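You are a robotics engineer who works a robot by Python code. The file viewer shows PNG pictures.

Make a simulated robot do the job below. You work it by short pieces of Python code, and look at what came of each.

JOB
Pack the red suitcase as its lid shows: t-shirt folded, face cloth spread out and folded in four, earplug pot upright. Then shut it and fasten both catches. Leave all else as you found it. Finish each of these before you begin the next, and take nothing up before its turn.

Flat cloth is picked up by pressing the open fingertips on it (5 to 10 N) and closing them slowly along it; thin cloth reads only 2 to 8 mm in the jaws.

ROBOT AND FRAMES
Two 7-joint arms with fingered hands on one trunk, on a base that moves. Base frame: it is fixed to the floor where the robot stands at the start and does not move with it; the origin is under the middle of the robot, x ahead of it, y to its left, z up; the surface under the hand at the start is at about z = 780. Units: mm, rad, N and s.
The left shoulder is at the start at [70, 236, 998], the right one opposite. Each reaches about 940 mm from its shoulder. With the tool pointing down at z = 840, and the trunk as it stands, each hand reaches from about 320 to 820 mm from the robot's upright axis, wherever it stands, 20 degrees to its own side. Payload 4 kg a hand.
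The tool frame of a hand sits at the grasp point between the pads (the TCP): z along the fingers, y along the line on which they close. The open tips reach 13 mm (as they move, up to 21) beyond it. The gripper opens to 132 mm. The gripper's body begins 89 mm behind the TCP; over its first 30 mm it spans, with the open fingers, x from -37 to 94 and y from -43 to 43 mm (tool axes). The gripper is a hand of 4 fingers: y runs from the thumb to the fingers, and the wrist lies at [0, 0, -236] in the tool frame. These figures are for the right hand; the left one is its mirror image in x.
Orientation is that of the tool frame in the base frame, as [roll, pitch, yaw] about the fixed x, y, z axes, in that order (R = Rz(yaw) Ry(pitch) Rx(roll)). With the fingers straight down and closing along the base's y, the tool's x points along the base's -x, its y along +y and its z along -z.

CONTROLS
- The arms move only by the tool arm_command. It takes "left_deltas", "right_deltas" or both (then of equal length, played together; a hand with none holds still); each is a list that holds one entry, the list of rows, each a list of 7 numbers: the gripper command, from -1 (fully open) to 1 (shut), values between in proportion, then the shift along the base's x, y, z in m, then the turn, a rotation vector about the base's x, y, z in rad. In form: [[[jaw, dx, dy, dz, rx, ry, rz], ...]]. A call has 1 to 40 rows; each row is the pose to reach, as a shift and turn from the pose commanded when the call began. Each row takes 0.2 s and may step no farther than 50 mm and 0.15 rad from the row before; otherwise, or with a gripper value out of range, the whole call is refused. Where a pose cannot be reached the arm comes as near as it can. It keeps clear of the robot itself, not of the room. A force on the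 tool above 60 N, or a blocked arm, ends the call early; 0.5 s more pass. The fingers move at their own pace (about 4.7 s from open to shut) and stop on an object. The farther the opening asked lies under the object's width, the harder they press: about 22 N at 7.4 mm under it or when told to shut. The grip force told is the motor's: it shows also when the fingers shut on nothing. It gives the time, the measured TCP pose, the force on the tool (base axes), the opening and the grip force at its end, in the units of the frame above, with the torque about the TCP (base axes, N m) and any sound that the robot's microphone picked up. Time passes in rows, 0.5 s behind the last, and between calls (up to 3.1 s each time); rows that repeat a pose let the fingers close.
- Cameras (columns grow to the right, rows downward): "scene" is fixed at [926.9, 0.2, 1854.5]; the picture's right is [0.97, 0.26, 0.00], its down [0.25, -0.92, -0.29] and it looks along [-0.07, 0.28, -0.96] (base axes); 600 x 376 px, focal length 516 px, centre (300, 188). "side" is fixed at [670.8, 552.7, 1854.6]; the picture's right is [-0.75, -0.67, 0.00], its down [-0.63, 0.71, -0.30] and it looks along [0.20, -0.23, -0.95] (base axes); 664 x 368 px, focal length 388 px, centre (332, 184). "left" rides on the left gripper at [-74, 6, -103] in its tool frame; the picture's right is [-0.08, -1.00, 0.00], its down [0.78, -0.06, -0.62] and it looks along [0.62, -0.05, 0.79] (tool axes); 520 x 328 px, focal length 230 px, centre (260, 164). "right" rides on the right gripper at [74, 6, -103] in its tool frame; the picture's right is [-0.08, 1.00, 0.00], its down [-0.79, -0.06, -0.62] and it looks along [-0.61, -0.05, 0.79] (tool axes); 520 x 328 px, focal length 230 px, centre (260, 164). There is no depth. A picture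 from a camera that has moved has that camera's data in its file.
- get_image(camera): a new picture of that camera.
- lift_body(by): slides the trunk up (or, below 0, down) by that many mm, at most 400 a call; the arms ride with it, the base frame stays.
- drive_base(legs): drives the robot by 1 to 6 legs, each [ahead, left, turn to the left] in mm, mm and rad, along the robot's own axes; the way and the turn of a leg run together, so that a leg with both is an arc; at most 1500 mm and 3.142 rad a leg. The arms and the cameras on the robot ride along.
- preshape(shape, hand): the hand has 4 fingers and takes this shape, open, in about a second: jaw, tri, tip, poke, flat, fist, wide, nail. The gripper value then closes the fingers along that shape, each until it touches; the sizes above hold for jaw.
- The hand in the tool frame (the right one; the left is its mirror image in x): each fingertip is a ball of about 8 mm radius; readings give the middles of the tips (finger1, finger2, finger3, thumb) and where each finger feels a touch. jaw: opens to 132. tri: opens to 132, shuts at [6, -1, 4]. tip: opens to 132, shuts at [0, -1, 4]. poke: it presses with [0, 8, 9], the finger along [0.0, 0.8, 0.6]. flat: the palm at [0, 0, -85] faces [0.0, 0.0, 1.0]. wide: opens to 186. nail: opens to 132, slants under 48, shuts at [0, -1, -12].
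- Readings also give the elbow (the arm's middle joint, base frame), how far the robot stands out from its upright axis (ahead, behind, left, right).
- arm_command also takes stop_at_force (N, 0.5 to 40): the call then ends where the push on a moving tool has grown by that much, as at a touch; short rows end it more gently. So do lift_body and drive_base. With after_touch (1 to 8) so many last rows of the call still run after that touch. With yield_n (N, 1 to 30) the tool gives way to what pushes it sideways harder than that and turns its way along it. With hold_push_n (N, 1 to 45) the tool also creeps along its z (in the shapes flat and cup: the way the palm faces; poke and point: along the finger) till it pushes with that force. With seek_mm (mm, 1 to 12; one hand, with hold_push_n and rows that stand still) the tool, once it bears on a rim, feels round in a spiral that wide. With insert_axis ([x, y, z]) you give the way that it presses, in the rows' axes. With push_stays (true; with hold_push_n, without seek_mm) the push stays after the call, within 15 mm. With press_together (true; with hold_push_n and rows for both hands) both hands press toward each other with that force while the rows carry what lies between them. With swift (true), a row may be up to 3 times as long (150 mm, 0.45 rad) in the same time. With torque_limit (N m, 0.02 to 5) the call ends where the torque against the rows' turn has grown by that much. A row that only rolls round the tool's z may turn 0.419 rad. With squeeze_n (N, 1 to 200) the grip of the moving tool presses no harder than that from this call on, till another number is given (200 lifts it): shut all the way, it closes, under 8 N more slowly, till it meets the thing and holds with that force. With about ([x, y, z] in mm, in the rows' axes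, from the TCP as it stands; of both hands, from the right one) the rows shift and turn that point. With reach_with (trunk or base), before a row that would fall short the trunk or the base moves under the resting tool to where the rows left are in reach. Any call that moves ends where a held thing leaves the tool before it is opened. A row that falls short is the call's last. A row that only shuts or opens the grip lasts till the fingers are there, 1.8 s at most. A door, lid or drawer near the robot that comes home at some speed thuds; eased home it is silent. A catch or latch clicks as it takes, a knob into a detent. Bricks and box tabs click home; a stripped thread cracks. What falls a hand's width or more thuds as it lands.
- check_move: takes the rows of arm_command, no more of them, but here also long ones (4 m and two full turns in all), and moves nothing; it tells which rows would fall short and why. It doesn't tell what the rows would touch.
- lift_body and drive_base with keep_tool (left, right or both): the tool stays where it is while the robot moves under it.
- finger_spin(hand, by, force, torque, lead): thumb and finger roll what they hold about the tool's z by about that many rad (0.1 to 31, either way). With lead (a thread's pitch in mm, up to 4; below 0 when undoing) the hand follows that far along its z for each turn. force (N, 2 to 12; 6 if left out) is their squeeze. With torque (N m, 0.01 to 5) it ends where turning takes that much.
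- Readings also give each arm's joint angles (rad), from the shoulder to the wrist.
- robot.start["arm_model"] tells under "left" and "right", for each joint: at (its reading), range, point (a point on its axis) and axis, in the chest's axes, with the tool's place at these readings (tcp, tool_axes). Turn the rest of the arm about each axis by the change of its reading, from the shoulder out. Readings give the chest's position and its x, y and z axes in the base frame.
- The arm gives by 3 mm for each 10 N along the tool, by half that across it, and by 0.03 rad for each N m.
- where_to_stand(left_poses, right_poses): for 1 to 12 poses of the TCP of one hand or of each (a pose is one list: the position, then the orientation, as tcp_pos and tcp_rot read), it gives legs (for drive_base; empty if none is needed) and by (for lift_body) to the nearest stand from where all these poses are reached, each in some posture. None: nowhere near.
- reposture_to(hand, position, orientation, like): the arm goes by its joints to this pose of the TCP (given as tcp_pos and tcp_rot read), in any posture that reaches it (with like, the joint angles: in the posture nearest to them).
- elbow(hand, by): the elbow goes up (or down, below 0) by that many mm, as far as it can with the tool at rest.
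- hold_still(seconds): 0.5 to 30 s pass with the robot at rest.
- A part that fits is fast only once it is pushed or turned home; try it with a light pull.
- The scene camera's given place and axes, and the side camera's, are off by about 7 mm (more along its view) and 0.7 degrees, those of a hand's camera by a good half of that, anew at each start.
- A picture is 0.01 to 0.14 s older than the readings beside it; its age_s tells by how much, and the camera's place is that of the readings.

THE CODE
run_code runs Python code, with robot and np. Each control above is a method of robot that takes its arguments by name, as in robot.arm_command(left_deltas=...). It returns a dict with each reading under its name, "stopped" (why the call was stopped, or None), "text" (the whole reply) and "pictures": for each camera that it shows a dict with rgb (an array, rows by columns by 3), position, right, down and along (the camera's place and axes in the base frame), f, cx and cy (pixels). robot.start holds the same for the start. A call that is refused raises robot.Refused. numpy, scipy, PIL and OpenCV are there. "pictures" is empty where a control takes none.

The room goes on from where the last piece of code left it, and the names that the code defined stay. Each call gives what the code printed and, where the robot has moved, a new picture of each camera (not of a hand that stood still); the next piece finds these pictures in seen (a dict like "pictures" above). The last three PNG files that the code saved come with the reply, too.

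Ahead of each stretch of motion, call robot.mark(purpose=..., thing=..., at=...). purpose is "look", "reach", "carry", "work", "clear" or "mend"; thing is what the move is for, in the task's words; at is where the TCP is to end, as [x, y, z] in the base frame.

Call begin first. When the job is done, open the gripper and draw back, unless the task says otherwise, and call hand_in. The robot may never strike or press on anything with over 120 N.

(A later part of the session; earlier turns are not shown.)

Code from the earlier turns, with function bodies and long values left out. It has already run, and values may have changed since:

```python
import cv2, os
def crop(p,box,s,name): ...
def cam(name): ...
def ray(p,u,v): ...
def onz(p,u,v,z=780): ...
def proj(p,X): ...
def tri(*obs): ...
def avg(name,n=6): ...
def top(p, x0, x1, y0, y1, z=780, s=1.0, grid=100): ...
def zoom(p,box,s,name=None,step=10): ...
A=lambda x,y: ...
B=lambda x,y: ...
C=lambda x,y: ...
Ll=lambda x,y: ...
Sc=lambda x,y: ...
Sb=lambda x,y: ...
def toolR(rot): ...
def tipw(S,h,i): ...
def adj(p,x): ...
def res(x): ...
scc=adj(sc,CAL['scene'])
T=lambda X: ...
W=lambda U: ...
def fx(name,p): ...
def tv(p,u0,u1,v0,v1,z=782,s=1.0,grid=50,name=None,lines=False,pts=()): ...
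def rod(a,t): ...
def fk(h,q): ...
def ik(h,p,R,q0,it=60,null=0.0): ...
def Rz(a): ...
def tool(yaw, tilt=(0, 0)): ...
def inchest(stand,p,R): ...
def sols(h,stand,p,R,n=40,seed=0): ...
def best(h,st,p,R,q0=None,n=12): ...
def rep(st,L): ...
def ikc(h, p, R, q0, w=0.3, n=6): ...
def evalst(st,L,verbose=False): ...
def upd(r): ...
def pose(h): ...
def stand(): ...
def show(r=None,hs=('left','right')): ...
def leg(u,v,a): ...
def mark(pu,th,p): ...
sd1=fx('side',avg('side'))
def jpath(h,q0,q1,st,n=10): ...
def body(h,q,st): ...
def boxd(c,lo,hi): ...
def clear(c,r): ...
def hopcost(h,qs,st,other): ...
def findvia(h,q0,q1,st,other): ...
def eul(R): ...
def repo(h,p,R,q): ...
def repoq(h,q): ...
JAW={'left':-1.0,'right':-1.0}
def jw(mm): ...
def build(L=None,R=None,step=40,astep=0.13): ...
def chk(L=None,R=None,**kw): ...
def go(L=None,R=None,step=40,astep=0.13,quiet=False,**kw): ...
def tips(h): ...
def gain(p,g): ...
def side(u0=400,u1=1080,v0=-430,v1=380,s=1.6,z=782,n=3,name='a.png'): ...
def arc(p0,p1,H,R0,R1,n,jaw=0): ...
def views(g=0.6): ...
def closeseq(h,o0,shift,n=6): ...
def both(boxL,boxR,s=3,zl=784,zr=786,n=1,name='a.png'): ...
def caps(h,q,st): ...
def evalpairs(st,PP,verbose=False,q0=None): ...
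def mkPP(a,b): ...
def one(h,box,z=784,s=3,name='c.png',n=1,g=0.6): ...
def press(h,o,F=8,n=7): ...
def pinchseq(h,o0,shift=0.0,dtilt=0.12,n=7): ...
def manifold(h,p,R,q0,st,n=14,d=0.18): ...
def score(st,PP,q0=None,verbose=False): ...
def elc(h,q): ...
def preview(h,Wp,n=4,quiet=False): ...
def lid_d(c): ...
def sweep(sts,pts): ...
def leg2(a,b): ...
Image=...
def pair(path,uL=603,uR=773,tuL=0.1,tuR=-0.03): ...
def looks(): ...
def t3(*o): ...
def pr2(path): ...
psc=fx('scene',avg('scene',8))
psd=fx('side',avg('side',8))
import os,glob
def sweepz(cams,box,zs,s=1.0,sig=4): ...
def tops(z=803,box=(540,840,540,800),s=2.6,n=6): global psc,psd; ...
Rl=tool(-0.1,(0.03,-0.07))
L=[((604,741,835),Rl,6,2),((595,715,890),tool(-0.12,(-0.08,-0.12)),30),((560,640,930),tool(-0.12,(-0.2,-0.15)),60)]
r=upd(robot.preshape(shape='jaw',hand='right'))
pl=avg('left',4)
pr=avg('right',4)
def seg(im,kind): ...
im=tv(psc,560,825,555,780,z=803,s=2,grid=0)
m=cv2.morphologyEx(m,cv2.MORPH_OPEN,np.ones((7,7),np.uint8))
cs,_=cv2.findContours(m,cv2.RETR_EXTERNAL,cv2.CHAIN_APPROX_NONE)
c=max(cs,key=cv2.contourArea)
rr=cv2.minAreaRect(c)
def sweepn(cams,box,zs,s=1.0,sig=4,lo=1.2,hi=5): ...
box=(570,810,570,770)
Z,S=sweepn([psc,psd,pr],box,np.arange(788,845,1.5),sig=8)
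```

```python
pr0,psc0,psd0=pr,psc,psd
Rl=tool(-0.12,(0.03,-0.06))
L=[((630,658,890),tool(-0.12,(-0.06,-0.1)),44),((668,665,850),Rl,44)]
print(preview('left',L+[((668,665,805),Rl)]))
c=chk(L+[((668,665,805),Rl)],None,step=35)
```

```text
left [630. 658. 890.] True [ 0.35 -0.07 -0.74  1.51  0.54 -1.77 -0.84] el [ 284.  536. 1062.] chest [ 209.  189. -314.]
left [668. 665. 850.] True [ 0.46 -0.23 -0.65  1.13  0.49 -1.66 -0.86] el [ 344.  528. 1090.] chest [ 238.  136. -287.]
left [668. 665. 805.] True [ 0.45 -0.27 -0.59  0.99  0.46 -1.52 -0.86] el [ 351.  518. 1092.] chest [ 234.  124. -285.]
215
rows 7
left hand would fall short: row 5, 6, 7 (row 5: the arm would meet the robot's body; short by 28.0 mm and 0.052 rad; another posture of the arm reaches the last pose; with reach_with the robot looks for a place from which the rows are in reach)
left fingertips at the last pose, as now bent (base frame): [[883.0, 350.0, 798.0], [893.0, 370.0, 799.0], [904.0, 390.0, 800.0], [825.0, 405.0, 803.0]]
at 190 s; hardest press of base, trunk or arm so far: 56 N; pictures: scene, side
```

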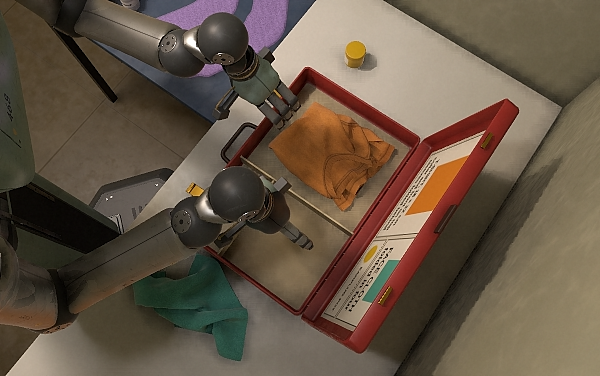

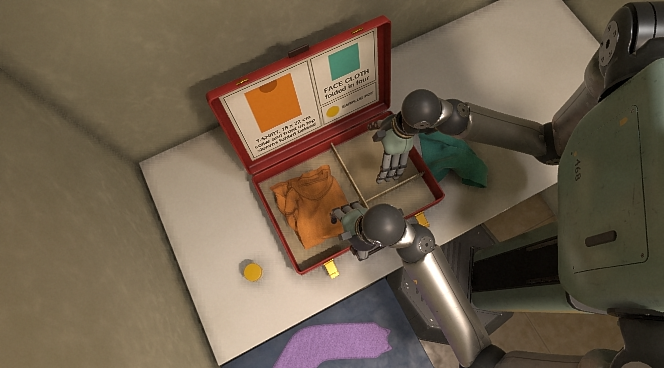

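```python
for t in [(-0.05,-0.22),(-0.05,-0.3),(0.0,-0.3)]:
    Rl=tool(-0.12,t)
    L=[((630,665,890),tool(-0.12,(-0.1,-0.22)),36),((668,675,850),Rl,36)]
    print(preview('left',L+[((668,675,805),Rl)]))
    c=chk(L+[((668,675,805),Rl)],None,step=35)
```

```text
left [630. 665. 890.] True [ 0.36  0.01 -0.86  1.57  0.55 -1.7  -0.75] el [ 266.  552. 1060.] chest [ 210.  213. -316.]
left [668. 675. 850.] True [ 0.42 -0.14 -0.8   1.26  0.5  -1.57 -0.76] el [ 315.  537. 1076.] chest [ 227.  165. -301.]
left [668. 675. 805.] True [ 0.39 -0.18 -0.75  1.12  0.47 -1.43 -0.75] el [ 320.  522. 1075.] chest [ 219.  152. -302.]
208
rows 7
every row is in reach
left fingertips at the last pose, as now bent (base frame): [[887.0, 360.0, 796.0], [898.0, 380.0, 801.0], [908.0, 400.0, 807.0], [829.0, 415.0, 800.0]]
left [630. 665. 890.] True [ 0.36  0.01 -0.86  1.57  0.55 -1.7  -0.75] el [ 266.  552. 1060.] chest [ 210.  213. -316.]
left [668. 675. 850.] True [ 0.44 -0.1  -0.91  1.27  0.53 -1.56 -0.69] el [ 310.  547. 1076.] chest [ 233.  175. -300.]
left [668. 675. 805.] True [ 0.41 -0.14 -0.86  1.13  0.5  -1.42 -0.68] el [ 315.  531. 1074.] chest [ 222.  161. -303.]
216
rows 7
every row is in reach
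left fingertips at the last pose, as now bent (base frame): [[888.0, 361.0, 794.0], [898.0, 380.0, 801.0], [908.0, 400.0, 808.0], [829.0, 415.0, 801.0]]
left [630. 665. 890.] True [ 0.36  0.01 -0.86  1.57  0.55 -1.7  -0.75] el [ 266.  552. 1060.] chest [ 210.  213. -316.]
left [668. 675. 850.] True [ 0.48 -0.12 -0.93  1.21  0.52 -1.6  -0.67] el [ 321.  550. 1083.] chest [ 242.  168. -294.]
left [668. 675. 805.] True [ 0.45 -0.16 -0.88  1.07  0.49 -1.45 -0.67] el [ 326.  534. 1081.] chest [ 232.  154. -296.]
221
rows 7
every row is in reach
left fingertips at the last pose, as now bent (base frame): [[887.0, 361.0, 793.0], [898.0, 381.0, 799.0], [908.0, 400.0, 806.0], [829.0, 415.0, 803.0]]
at 190 s; hardest press of base, trunk or arm so far: 56 N; pictures: scene, side
```

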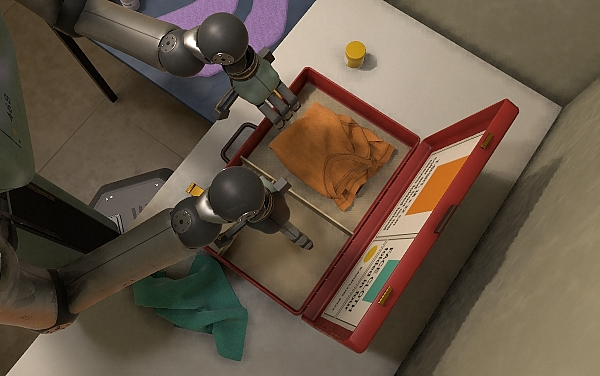

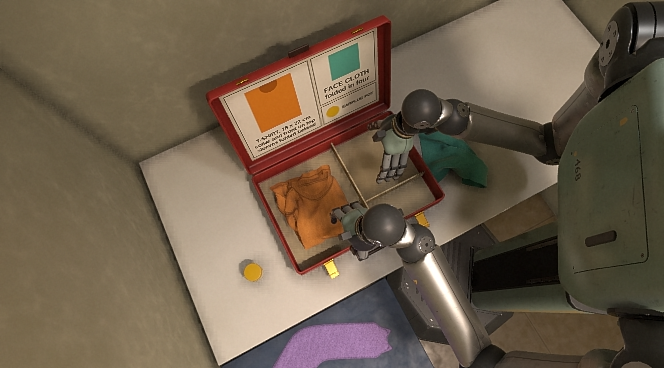

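```python
Rl=tool(-0.12,(-0.07,-0.24))
L=[((628,668,890),tool(-0.12,(-0.1,-0.22)),36),((663,678,850),Rl,36)]
c=chk(L+[((663,678,802),Rl)],None,step=35)
if 'every row' in c['text']:
    mark('mend','t-shirt',(663,678,810))
    r=go(L,None,step=35,quiet=True)
    r=go([((663,678,802),Rl,36)],None,step=6,stop_at_force=8)
    tops(n=3);views()
```

```text
rows 7
every row is in reach
left fingertips at the last pose, as now bent (base frame): [[884.0, 365.0, 794.0], [894.0, 384.0, 799.0], [904.0, 404.0, 805.0], [826.0, 420.0, 797.0]]
STOPPED stopped in row 8 (left hand): the force on the tool changed by as much as was asked; the commanded pose now lies on the row's line, as far along as the tool got
 | left joints allow a turn about the tool's z of: [5.061, 0.0]
 | hardest press of base, trunk or arm so far: 56 N
 | stops so far: 1
 | stopped in row 8 (left hand): the force on the tool changed by as much as was asked; the commanded pose now lies on the row's line, as far along as the tool got
t 194.6 stand [ 310.08  256.05    0.93 1378.1 ]
left [663.9 677.7 808. ] z [ 0.07  0.24 -0.97] y [ 0.99 -0.13  0.05] F [ 0.5 -0.1  5.6] open 35.6 grip 0.0 el [ 303.  531. 1067.] q [ 0.37 -0.12 -0.77  1.21  0.38 -1.44 -0.65]
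at 195 s; hardest press of base, trunk or arm so far: 56 N; pictures: scene, left, side, a.png, b.png
```

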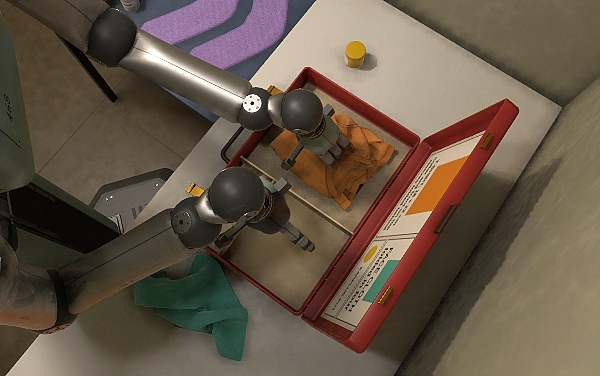

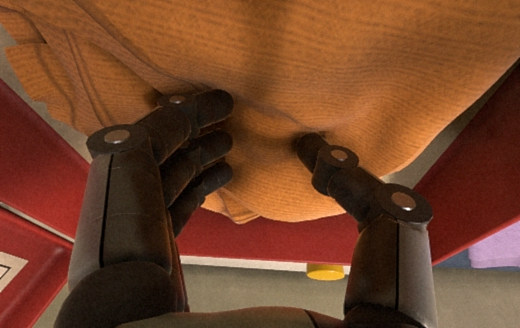

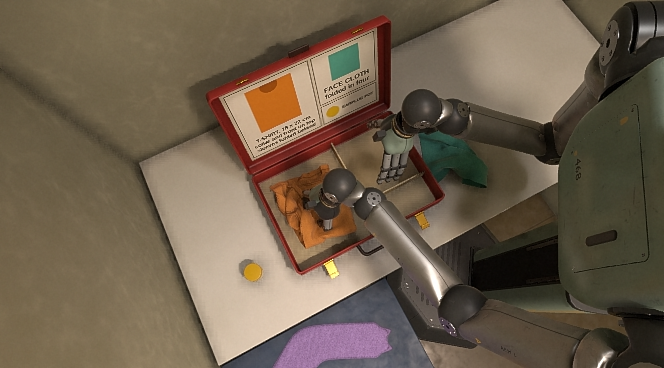

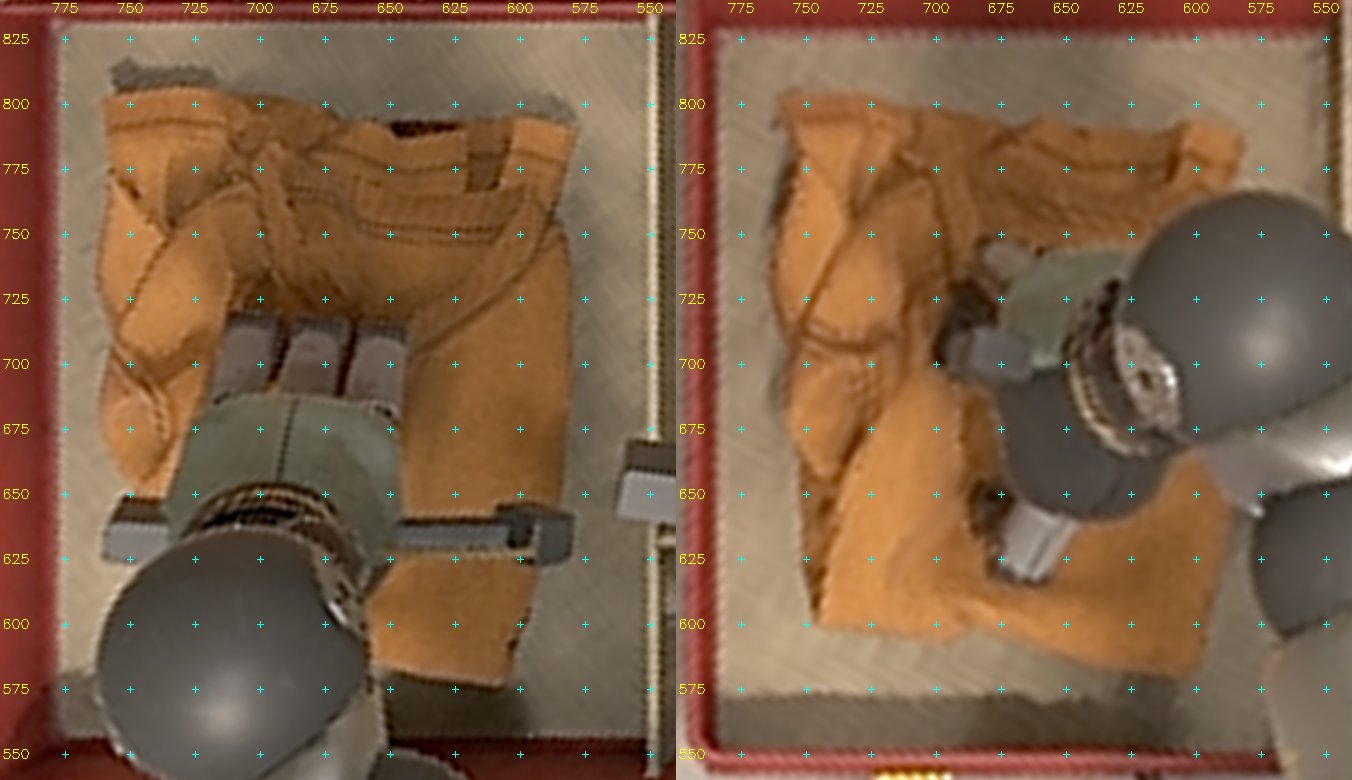

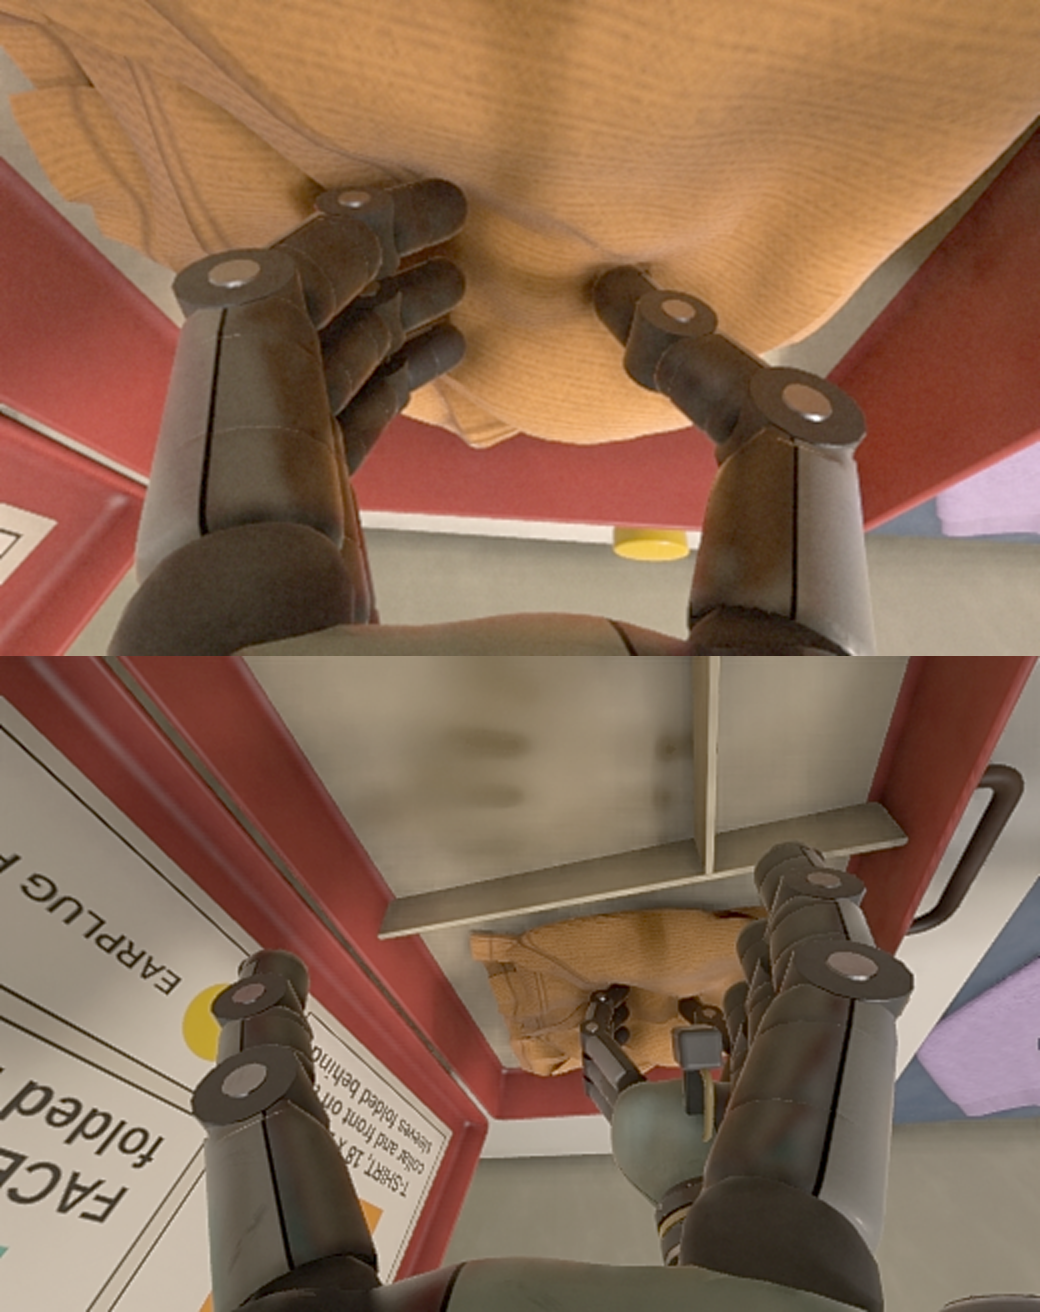

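```python
mark('clear','t-shirt',(560,640,930))
L=[((663,678,850),Rl,36,3),((620,665,895),tool(-0.12,(-0.12,-0.2)),40),((560,640,930),tool(-0.12,(-0.2,-0.15)),40)]
r=go(L,None,step=35)
tops();pr=avg('right',4)
a=zoom(gain(pr0,0.6),(220,110,400,220),6,'b.png',10);zoom(gain(pr,0.6),(220,110,400,220),6,'c.png',10)
Image.fromarray(np.vstack([np.array(Image.open('b.png')),np.array(Image.open('c.png'))])).save('b.png');os.remove('c.png')
Z,S=sweepn([psc,psd],box,np.arange(788,845,1.5),sig=8)
print('   ',np.arange(765,570,-10))
for i in range(45,220,10): print(810-i,np.where(S[i,5::10]>0.6,Z[i,5::10],0).astype(int))
```

```text
| left joints allow a turn about the tool's z of: [2.793, -4.189]
 | hardest press of base, trunk or arm so far: 56 N
 | stops so far: 1
t 196.7 stand [ 309.99  256.01    0.93 1377.8 ]
left [557.5 640.5 927.9] z [ 0.19  0.15 -0.97] y [ 0.98 -0.13  0.17] F [ 0.2 -0.8 -0.2] open 40.3 grip 0.1 el [ 186.  530. 1039.] q [ 0.15  0.14 -0.74  1.98  0.43 -1.79 -0.7 ]
    [765 755 745 735 725 715 705 695 685 675 665 655 645 635 625 615 605 595 585 575]
765 [  0   0   0   0 806 807 806 806 806   0   0   0   0 806   0   0   0   0   0   0]
755 [  0   0   0   0 807 806 806 806 807   0   0   0   0   0   0 806 806   0   0   0]
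745 [801   0 812 815 812   0   0   0   0 807   0   0 815 813 812 809 809   0   0 795]
735 [800   0 810 812 813 797   0   0   0 809 809 812 815 815 815 816 813 810 795   0]
725 [  0   0 815 815 815 798   0   0 809 810 810   0 816 821 822 822 818 812   0   0]
715 [  0   0   0 819 821   0   0 809 810 810 812 813 816 821 824 824 824 813   0   0]
705 [  0   0   0   0 824 824   0   0 810 810 812 813 816 822 824 824 822   0   0   0]
695 [  0   0   0 831 828 825 825   0 812 812 812 813 816 822 824 824 818   0   0   0]
685 [  0   0   0   0 827 828 828 819 816 815 815 815 816 822 824 822   0   0   0   0]
675 [  0   0   0 822 818 828 828 824 822 818 818 818 819 822 822 822   0   0   0   0]
665 [  0   0 821 821 822 830 831 825 824 821 819 821 822   0   0   0   0   0   0   0]
655 [  0   0   0   0   0 833 831 825 824 819 819 821   0   0   0   0   0   0   0   0]
645 [  0   0   0   0   0 831 827 825   0 818 818   0   0   0   0   0   0   0   0   0]
635 [  0   0   0   0   0 828 825 825   0 818 818   0   0   0   0   0   0   0   0   0]
625 [  0   0   0   0   0   0 825 824 821   0   0   0   0   0   0   0   0   0   0   0]
615 [  0 801   0   0   0   0   0   0   0 816   0   0   0   0   0   0   0   0   0   0]
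605 [0 0 0 0 0 0 0 0 0 0 0 0 0 0 0 0 0 0 0 0]
595 [0 0 0 0 0 0 0 0 0 0 0 0 0 0 0 0 0 0 0 0]
at 197 s; hardest press of base, trunk or arm so far: 56 N; pictures: scene, left, side, a.png, b.png
```

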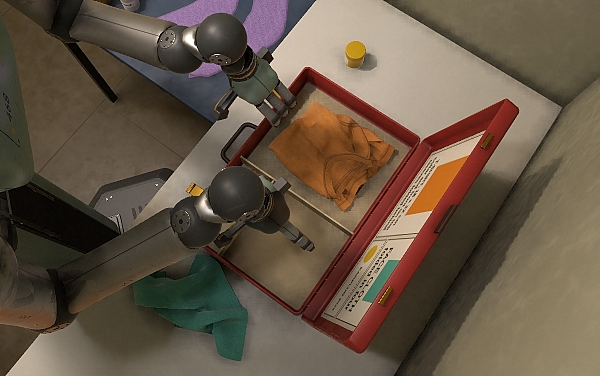

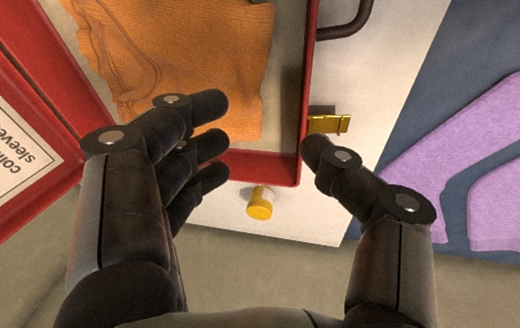

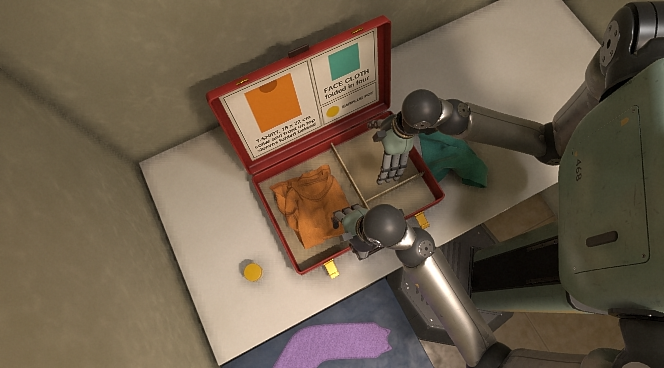

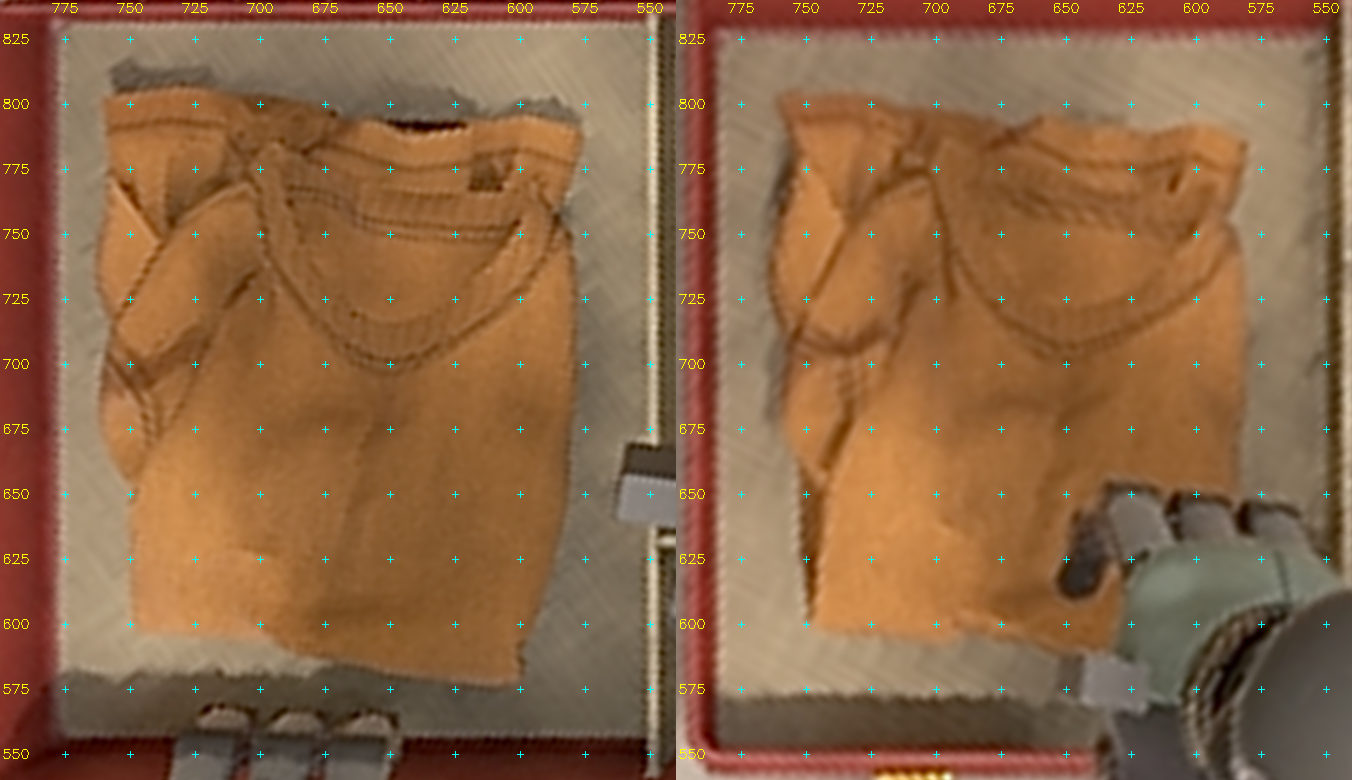

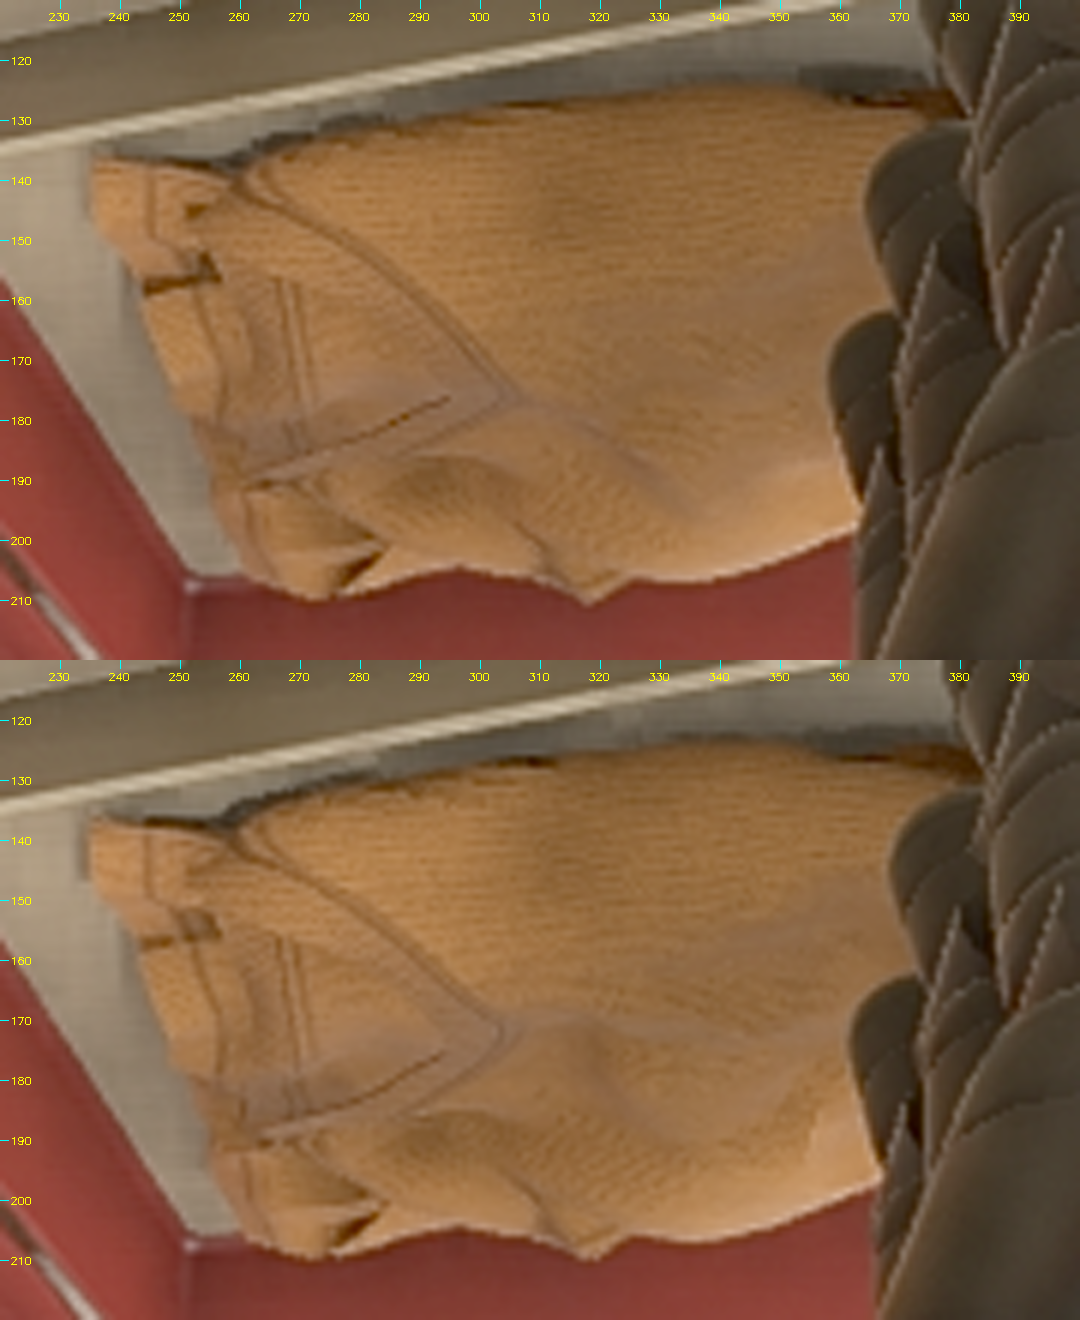

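```python
Ra=tool(-0.12,(-0.07,-0.16));Rb=tool(-0.12,(-0.08,-0.24))
L=[((630,695,890),tool(-0.12,(-0.1,-0.2)),30),((668,718,845),Ra,30),((668,718,806),Ra,30),((668,716,850),Ra,30),((678,630,850),Rb,30),((678,628,806),Rb,30)]
print(preview('left',L))
c=chk(L,None,step=35)
```

```text
left [630. 695. 890.] True [ 0.35 -0.02 -0.71  1.53  0.39 -1.68 -0.73] el [ 271.  547. 1061.] chest [ 209.  206. -316.]
left [668. 718. 845.] True [ 0.44 -0.17 -0.58  1.18  0.33 -1.52 -0.77] el [ 324.  540. 1082.] chest [ 235.  160. -295.]
left [668. 718. 806.] True [ 0.43 -0.19 -0.55  1.06  0.31 -1.4  -0.77] el [ 329.  534. 1083.] chest [ 233.  152. -294.]
left [668. 716. 850.] True [ 0.44 -0.16 -0.59  1.2   0.34 -1.53 -0.77] el [ 323.  540. 1082.] chest [ 235.  161. -296.]
left [678. 630. 850.] True [ 0.4  -0.13 -0.91  1.31  0.47 -1.57 -0.61] el [ 309.  529. 1072.] chest [ 217.  165. -306.]
left [678. 628. 806.] True [ 0.36 -0.17 -0.88  1.18  0.44 -1.44 -0.6 ] el [ 312.  514. 1070.] chest [ 207.  153. -308.]
198
rows 14
every row is in reach
left fingertips at the last pose, as now bent (base frame): [[872.0, 316.0, 797.0], [882.0, 336.0, 803.0], [892.0, 355.0, 808.0], [831.0, 362.0, 802.0]]
at 197 s; hardest press of base, trunk or arm so far: 56 N; pictures: scene, side
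```

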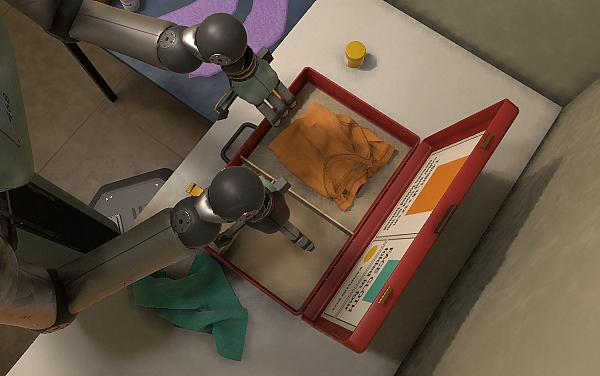

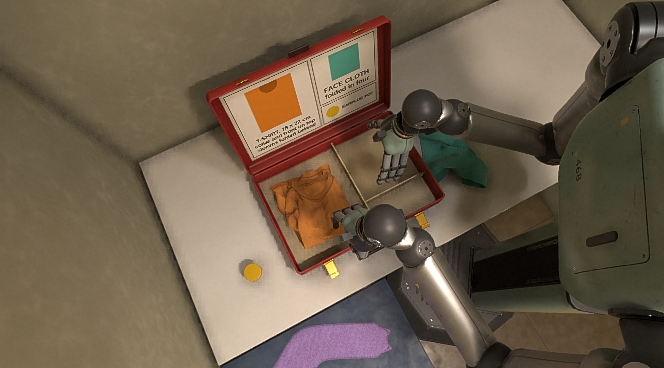

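```python
L=[((630,695,890),tool(-0.12,(-0.1,-0.2)),30),((668,718,845),Ra,30),((668,718,809),Ra,30,4),((668,716,850),Ra,30,2),((678,630,850),Rb,30),((678,628,810),Rb,30,4),((675,630,855),Rb,30,2),((560,640,930),tool(-0.12,(-0.2,-0.15)),36)]
R=[((720,445,950),None,36)]+[(None,None,36)]*7
c=chk(L,R,step=35)
if 'every row' in c['text']:
    mark('mend','t-shirt',(678,628,810))
    r=go(L,R,step=35)
    tops();pr=avg('right',4);zoom(gain(pr,0.6),(220,110,400,230),6,'b.png',10)
    Z,S=sweepn([psc,psd],box,np.arange(788,845,1.5),sig=8)
    print('   ',np.arange(765,570,-10))
    for i in range(45,220,10): print(810-i,np.where(S[i,5::10]>0.6,Z[i,5::10],0).astype(int))
```

```text
rows 24
every row is in reach
left fingertips at the last pose, as now bent (base frame): [[766.0, 368.0, 926.0], [776.0, 388.0, 930.0], [786.0, 408.0, 934.0], [726.0, 414.0, 922.0]]
right fingertips at the last pose, as now bent (base frame): [[759.0, 184.0, 934.0], [771.0, 203.0, 939.0], [782.0, 223.0, 944.0], [896.0, 122.0, 952.0]]
 | left joints allow a turn about the tool's z of: [2.269, -4.189]
 | right joints allow a turn about the tool's z of: [5.236, -1.047]
 | hardest press of base, trunk or arm so far: 56 N
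 | stops so far: 1
t 202.9 stand [ 309.99  256.01    0.93 1378.7 ]
left [560.7 638.6 930.6] z [ 0.2   0.16 -0.97] y [ 0.97 -0.14  0.18] F [ 0.4 -0.5 -0.1] open 35.3 grip 0.0 el [ 190.  507. 1036.] q [ 0.1   0.09 -0.64  1.99  0.17 -1.78 -0.56]
right [719.9 444.7 950.1] z [ 0.12  0.2  -0.97] y [-0.97  0.21 -0.08] F [ 0.5 -0.5 -1.4] open 36.9 grip 0.0 el [ 500.  127. 1035.] q [-0.25 -0.02 -0.04  2.33 -0.05 -1.84 -1.94]
    [765 755 745 735 725 715 705 695 685 675 665 655 645 635 625 615 605 595 585 575]
765 [  0   0   0   0 807 807 806 806 806 806   0   0   0   0   0 803 803   0   0   0]
755 [  0   0   0 809 809 806 804 806 806   0   0   0   0   0   0 806 807   0   0   0]
745 [801   0   0 812 810 804   0   0   0   0   0   0 813 813 810 810 810 810   0   0]
735 [800   0 810 812 813 798   0   0 807 807   0   0 815 815 813 813 813 809   0   0]
725 [798   0 815 815 813 804 806   0 809 809   0   0 818 818 818 816 816 815 795   0]
715 [  0   0   0 816 813   0   0 809 809 809 810   0 818 819 821 819 818 810   0   0]
705 [  0   0   0 818 816 816 818   0 809 810 812   0 819 821 821 821 818 809   0   0]
695 [  0   0   0   0 818 818 818 812 810 812 813 816 819 821 821 819 815   0   0   0]
685 [  0   0   0   0   0 822 824 818 816 815 815 816 819 822 821 818   0   0   0 794]
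675 [  0   0   0 816 815 825 827 821 819 818 816 818 821 822   0   0   0   0   0   0]
665 [  0   0 818 819 819 825 828 824 824 821 819 821   0   0   0   0   0   0   0   0]
655 [  0   0   0 818 819 827 828 828 827 822 821   0   0   0   0   0   0   0   0   0]
645 [  0   0   0   0   0 828 828 827 825 821   0   0   0   0   0   0   0   0   0   0]
635 [  0 801   0   0   0 827 828 827 824 819   0   0   0   0   0   0   0   0   0   0]
625 [  0 801 801   0   0 824 825 824 821 818   0   0   0   0   0   0   0   0   0   0]
615 [  0   0   0   0   0   0   0   0 821 816   0   0   0   0   0   0   0   0   0   0]
605 [0 0 0 0 0 0 0 0 0 0 0 0 0 0 0 0 0 0 0 0]
595 [788   0   0   0   0   0   0   0   0   0   0   0   0   0   0   0   0   0   0   0]
at 203 s; hardest press of base, trunk or arm so far: 56 N; pictures: scene, right, left, side, a.png, b.png
```

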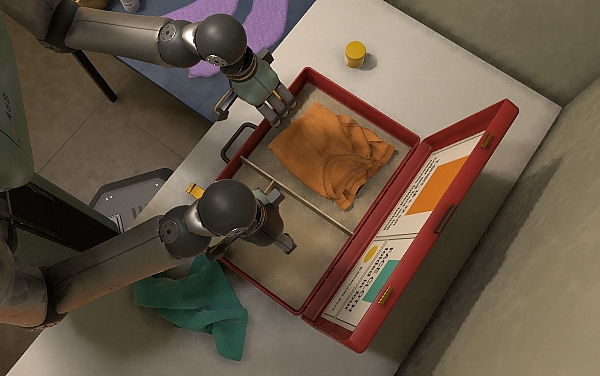

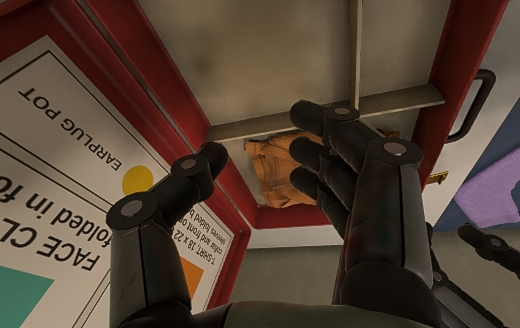

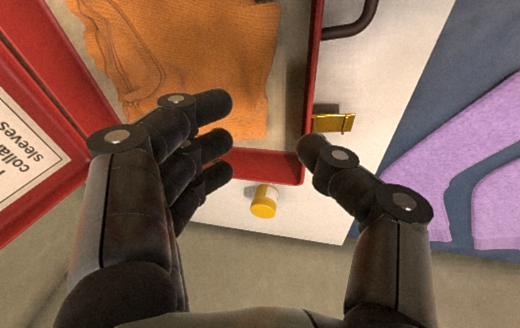

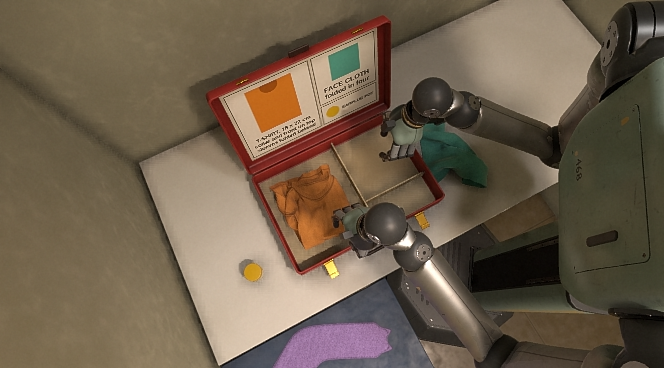

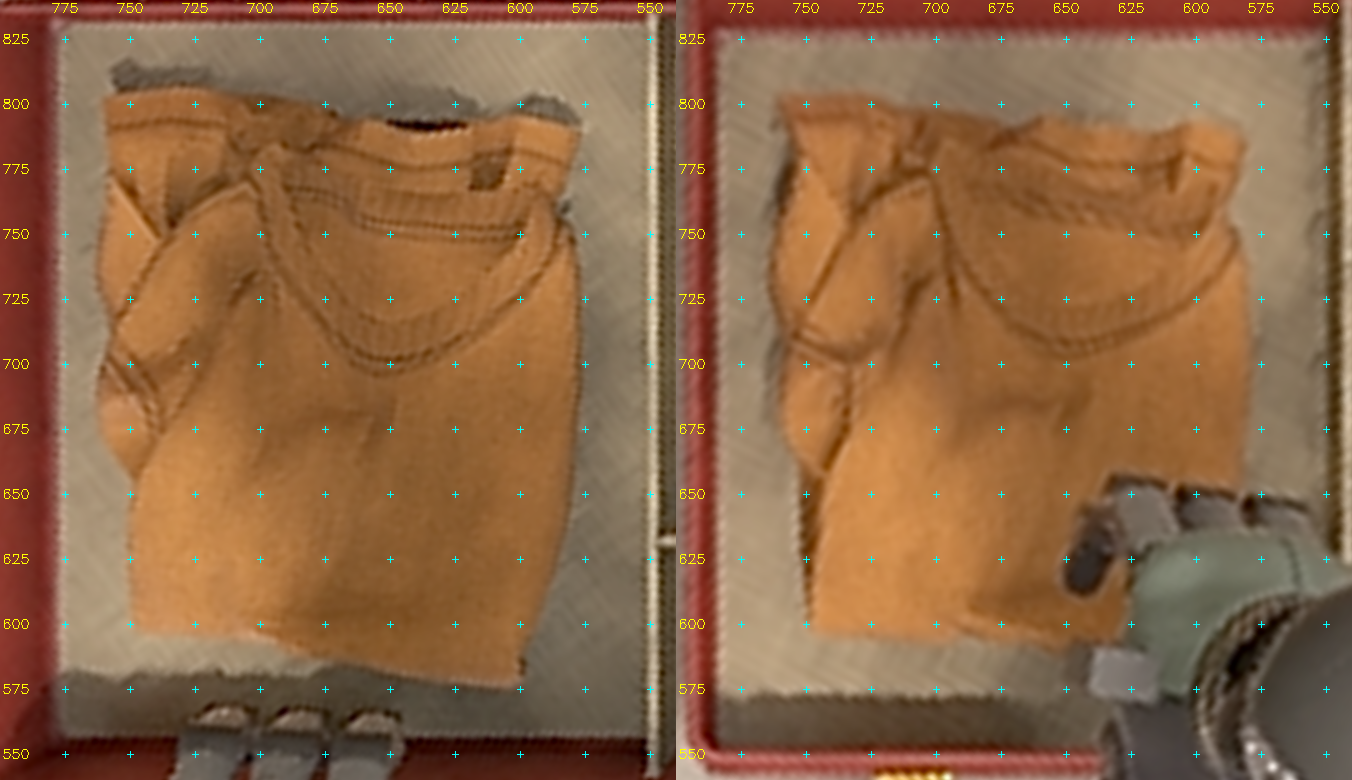

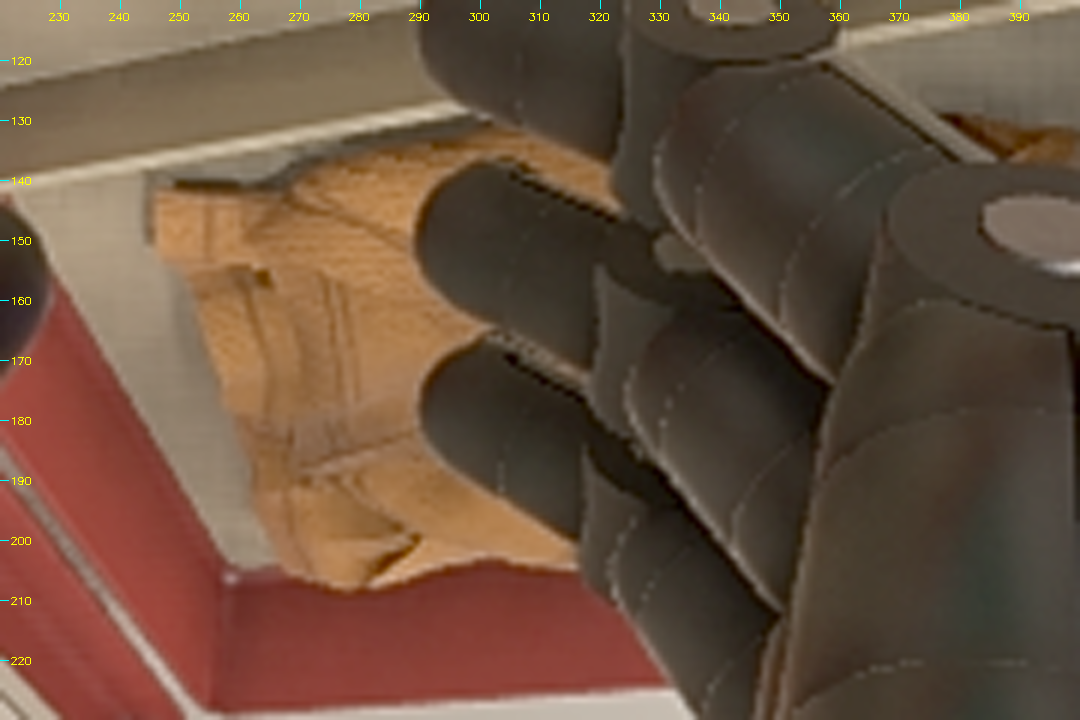

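```python
psc=fx('scene',avg('scene',8));psd=fx('side',avg('side',8))
ims=[tv(gain(x,0.55),490,820,140,360,z=790,s=3.2,grid=25) for x in (scc,sd1)]
Image.fromarray(np.hstack(ims)).save('a.png')
ims=[tv(gain(x,0.55),490,820,140,360,z=790,s=3.2,grid=25) for x in (psc,psd)]
Image.fromarray(np.hstack(ims)).save('b.png')
zoom(gain(psc,0.5),(120,240,260,372),8,'c.png',10)
```

```text
at 203 s; hardest press of base, trunk or arm so far: 56 N; pictures: a.png, b.png, c.png
```

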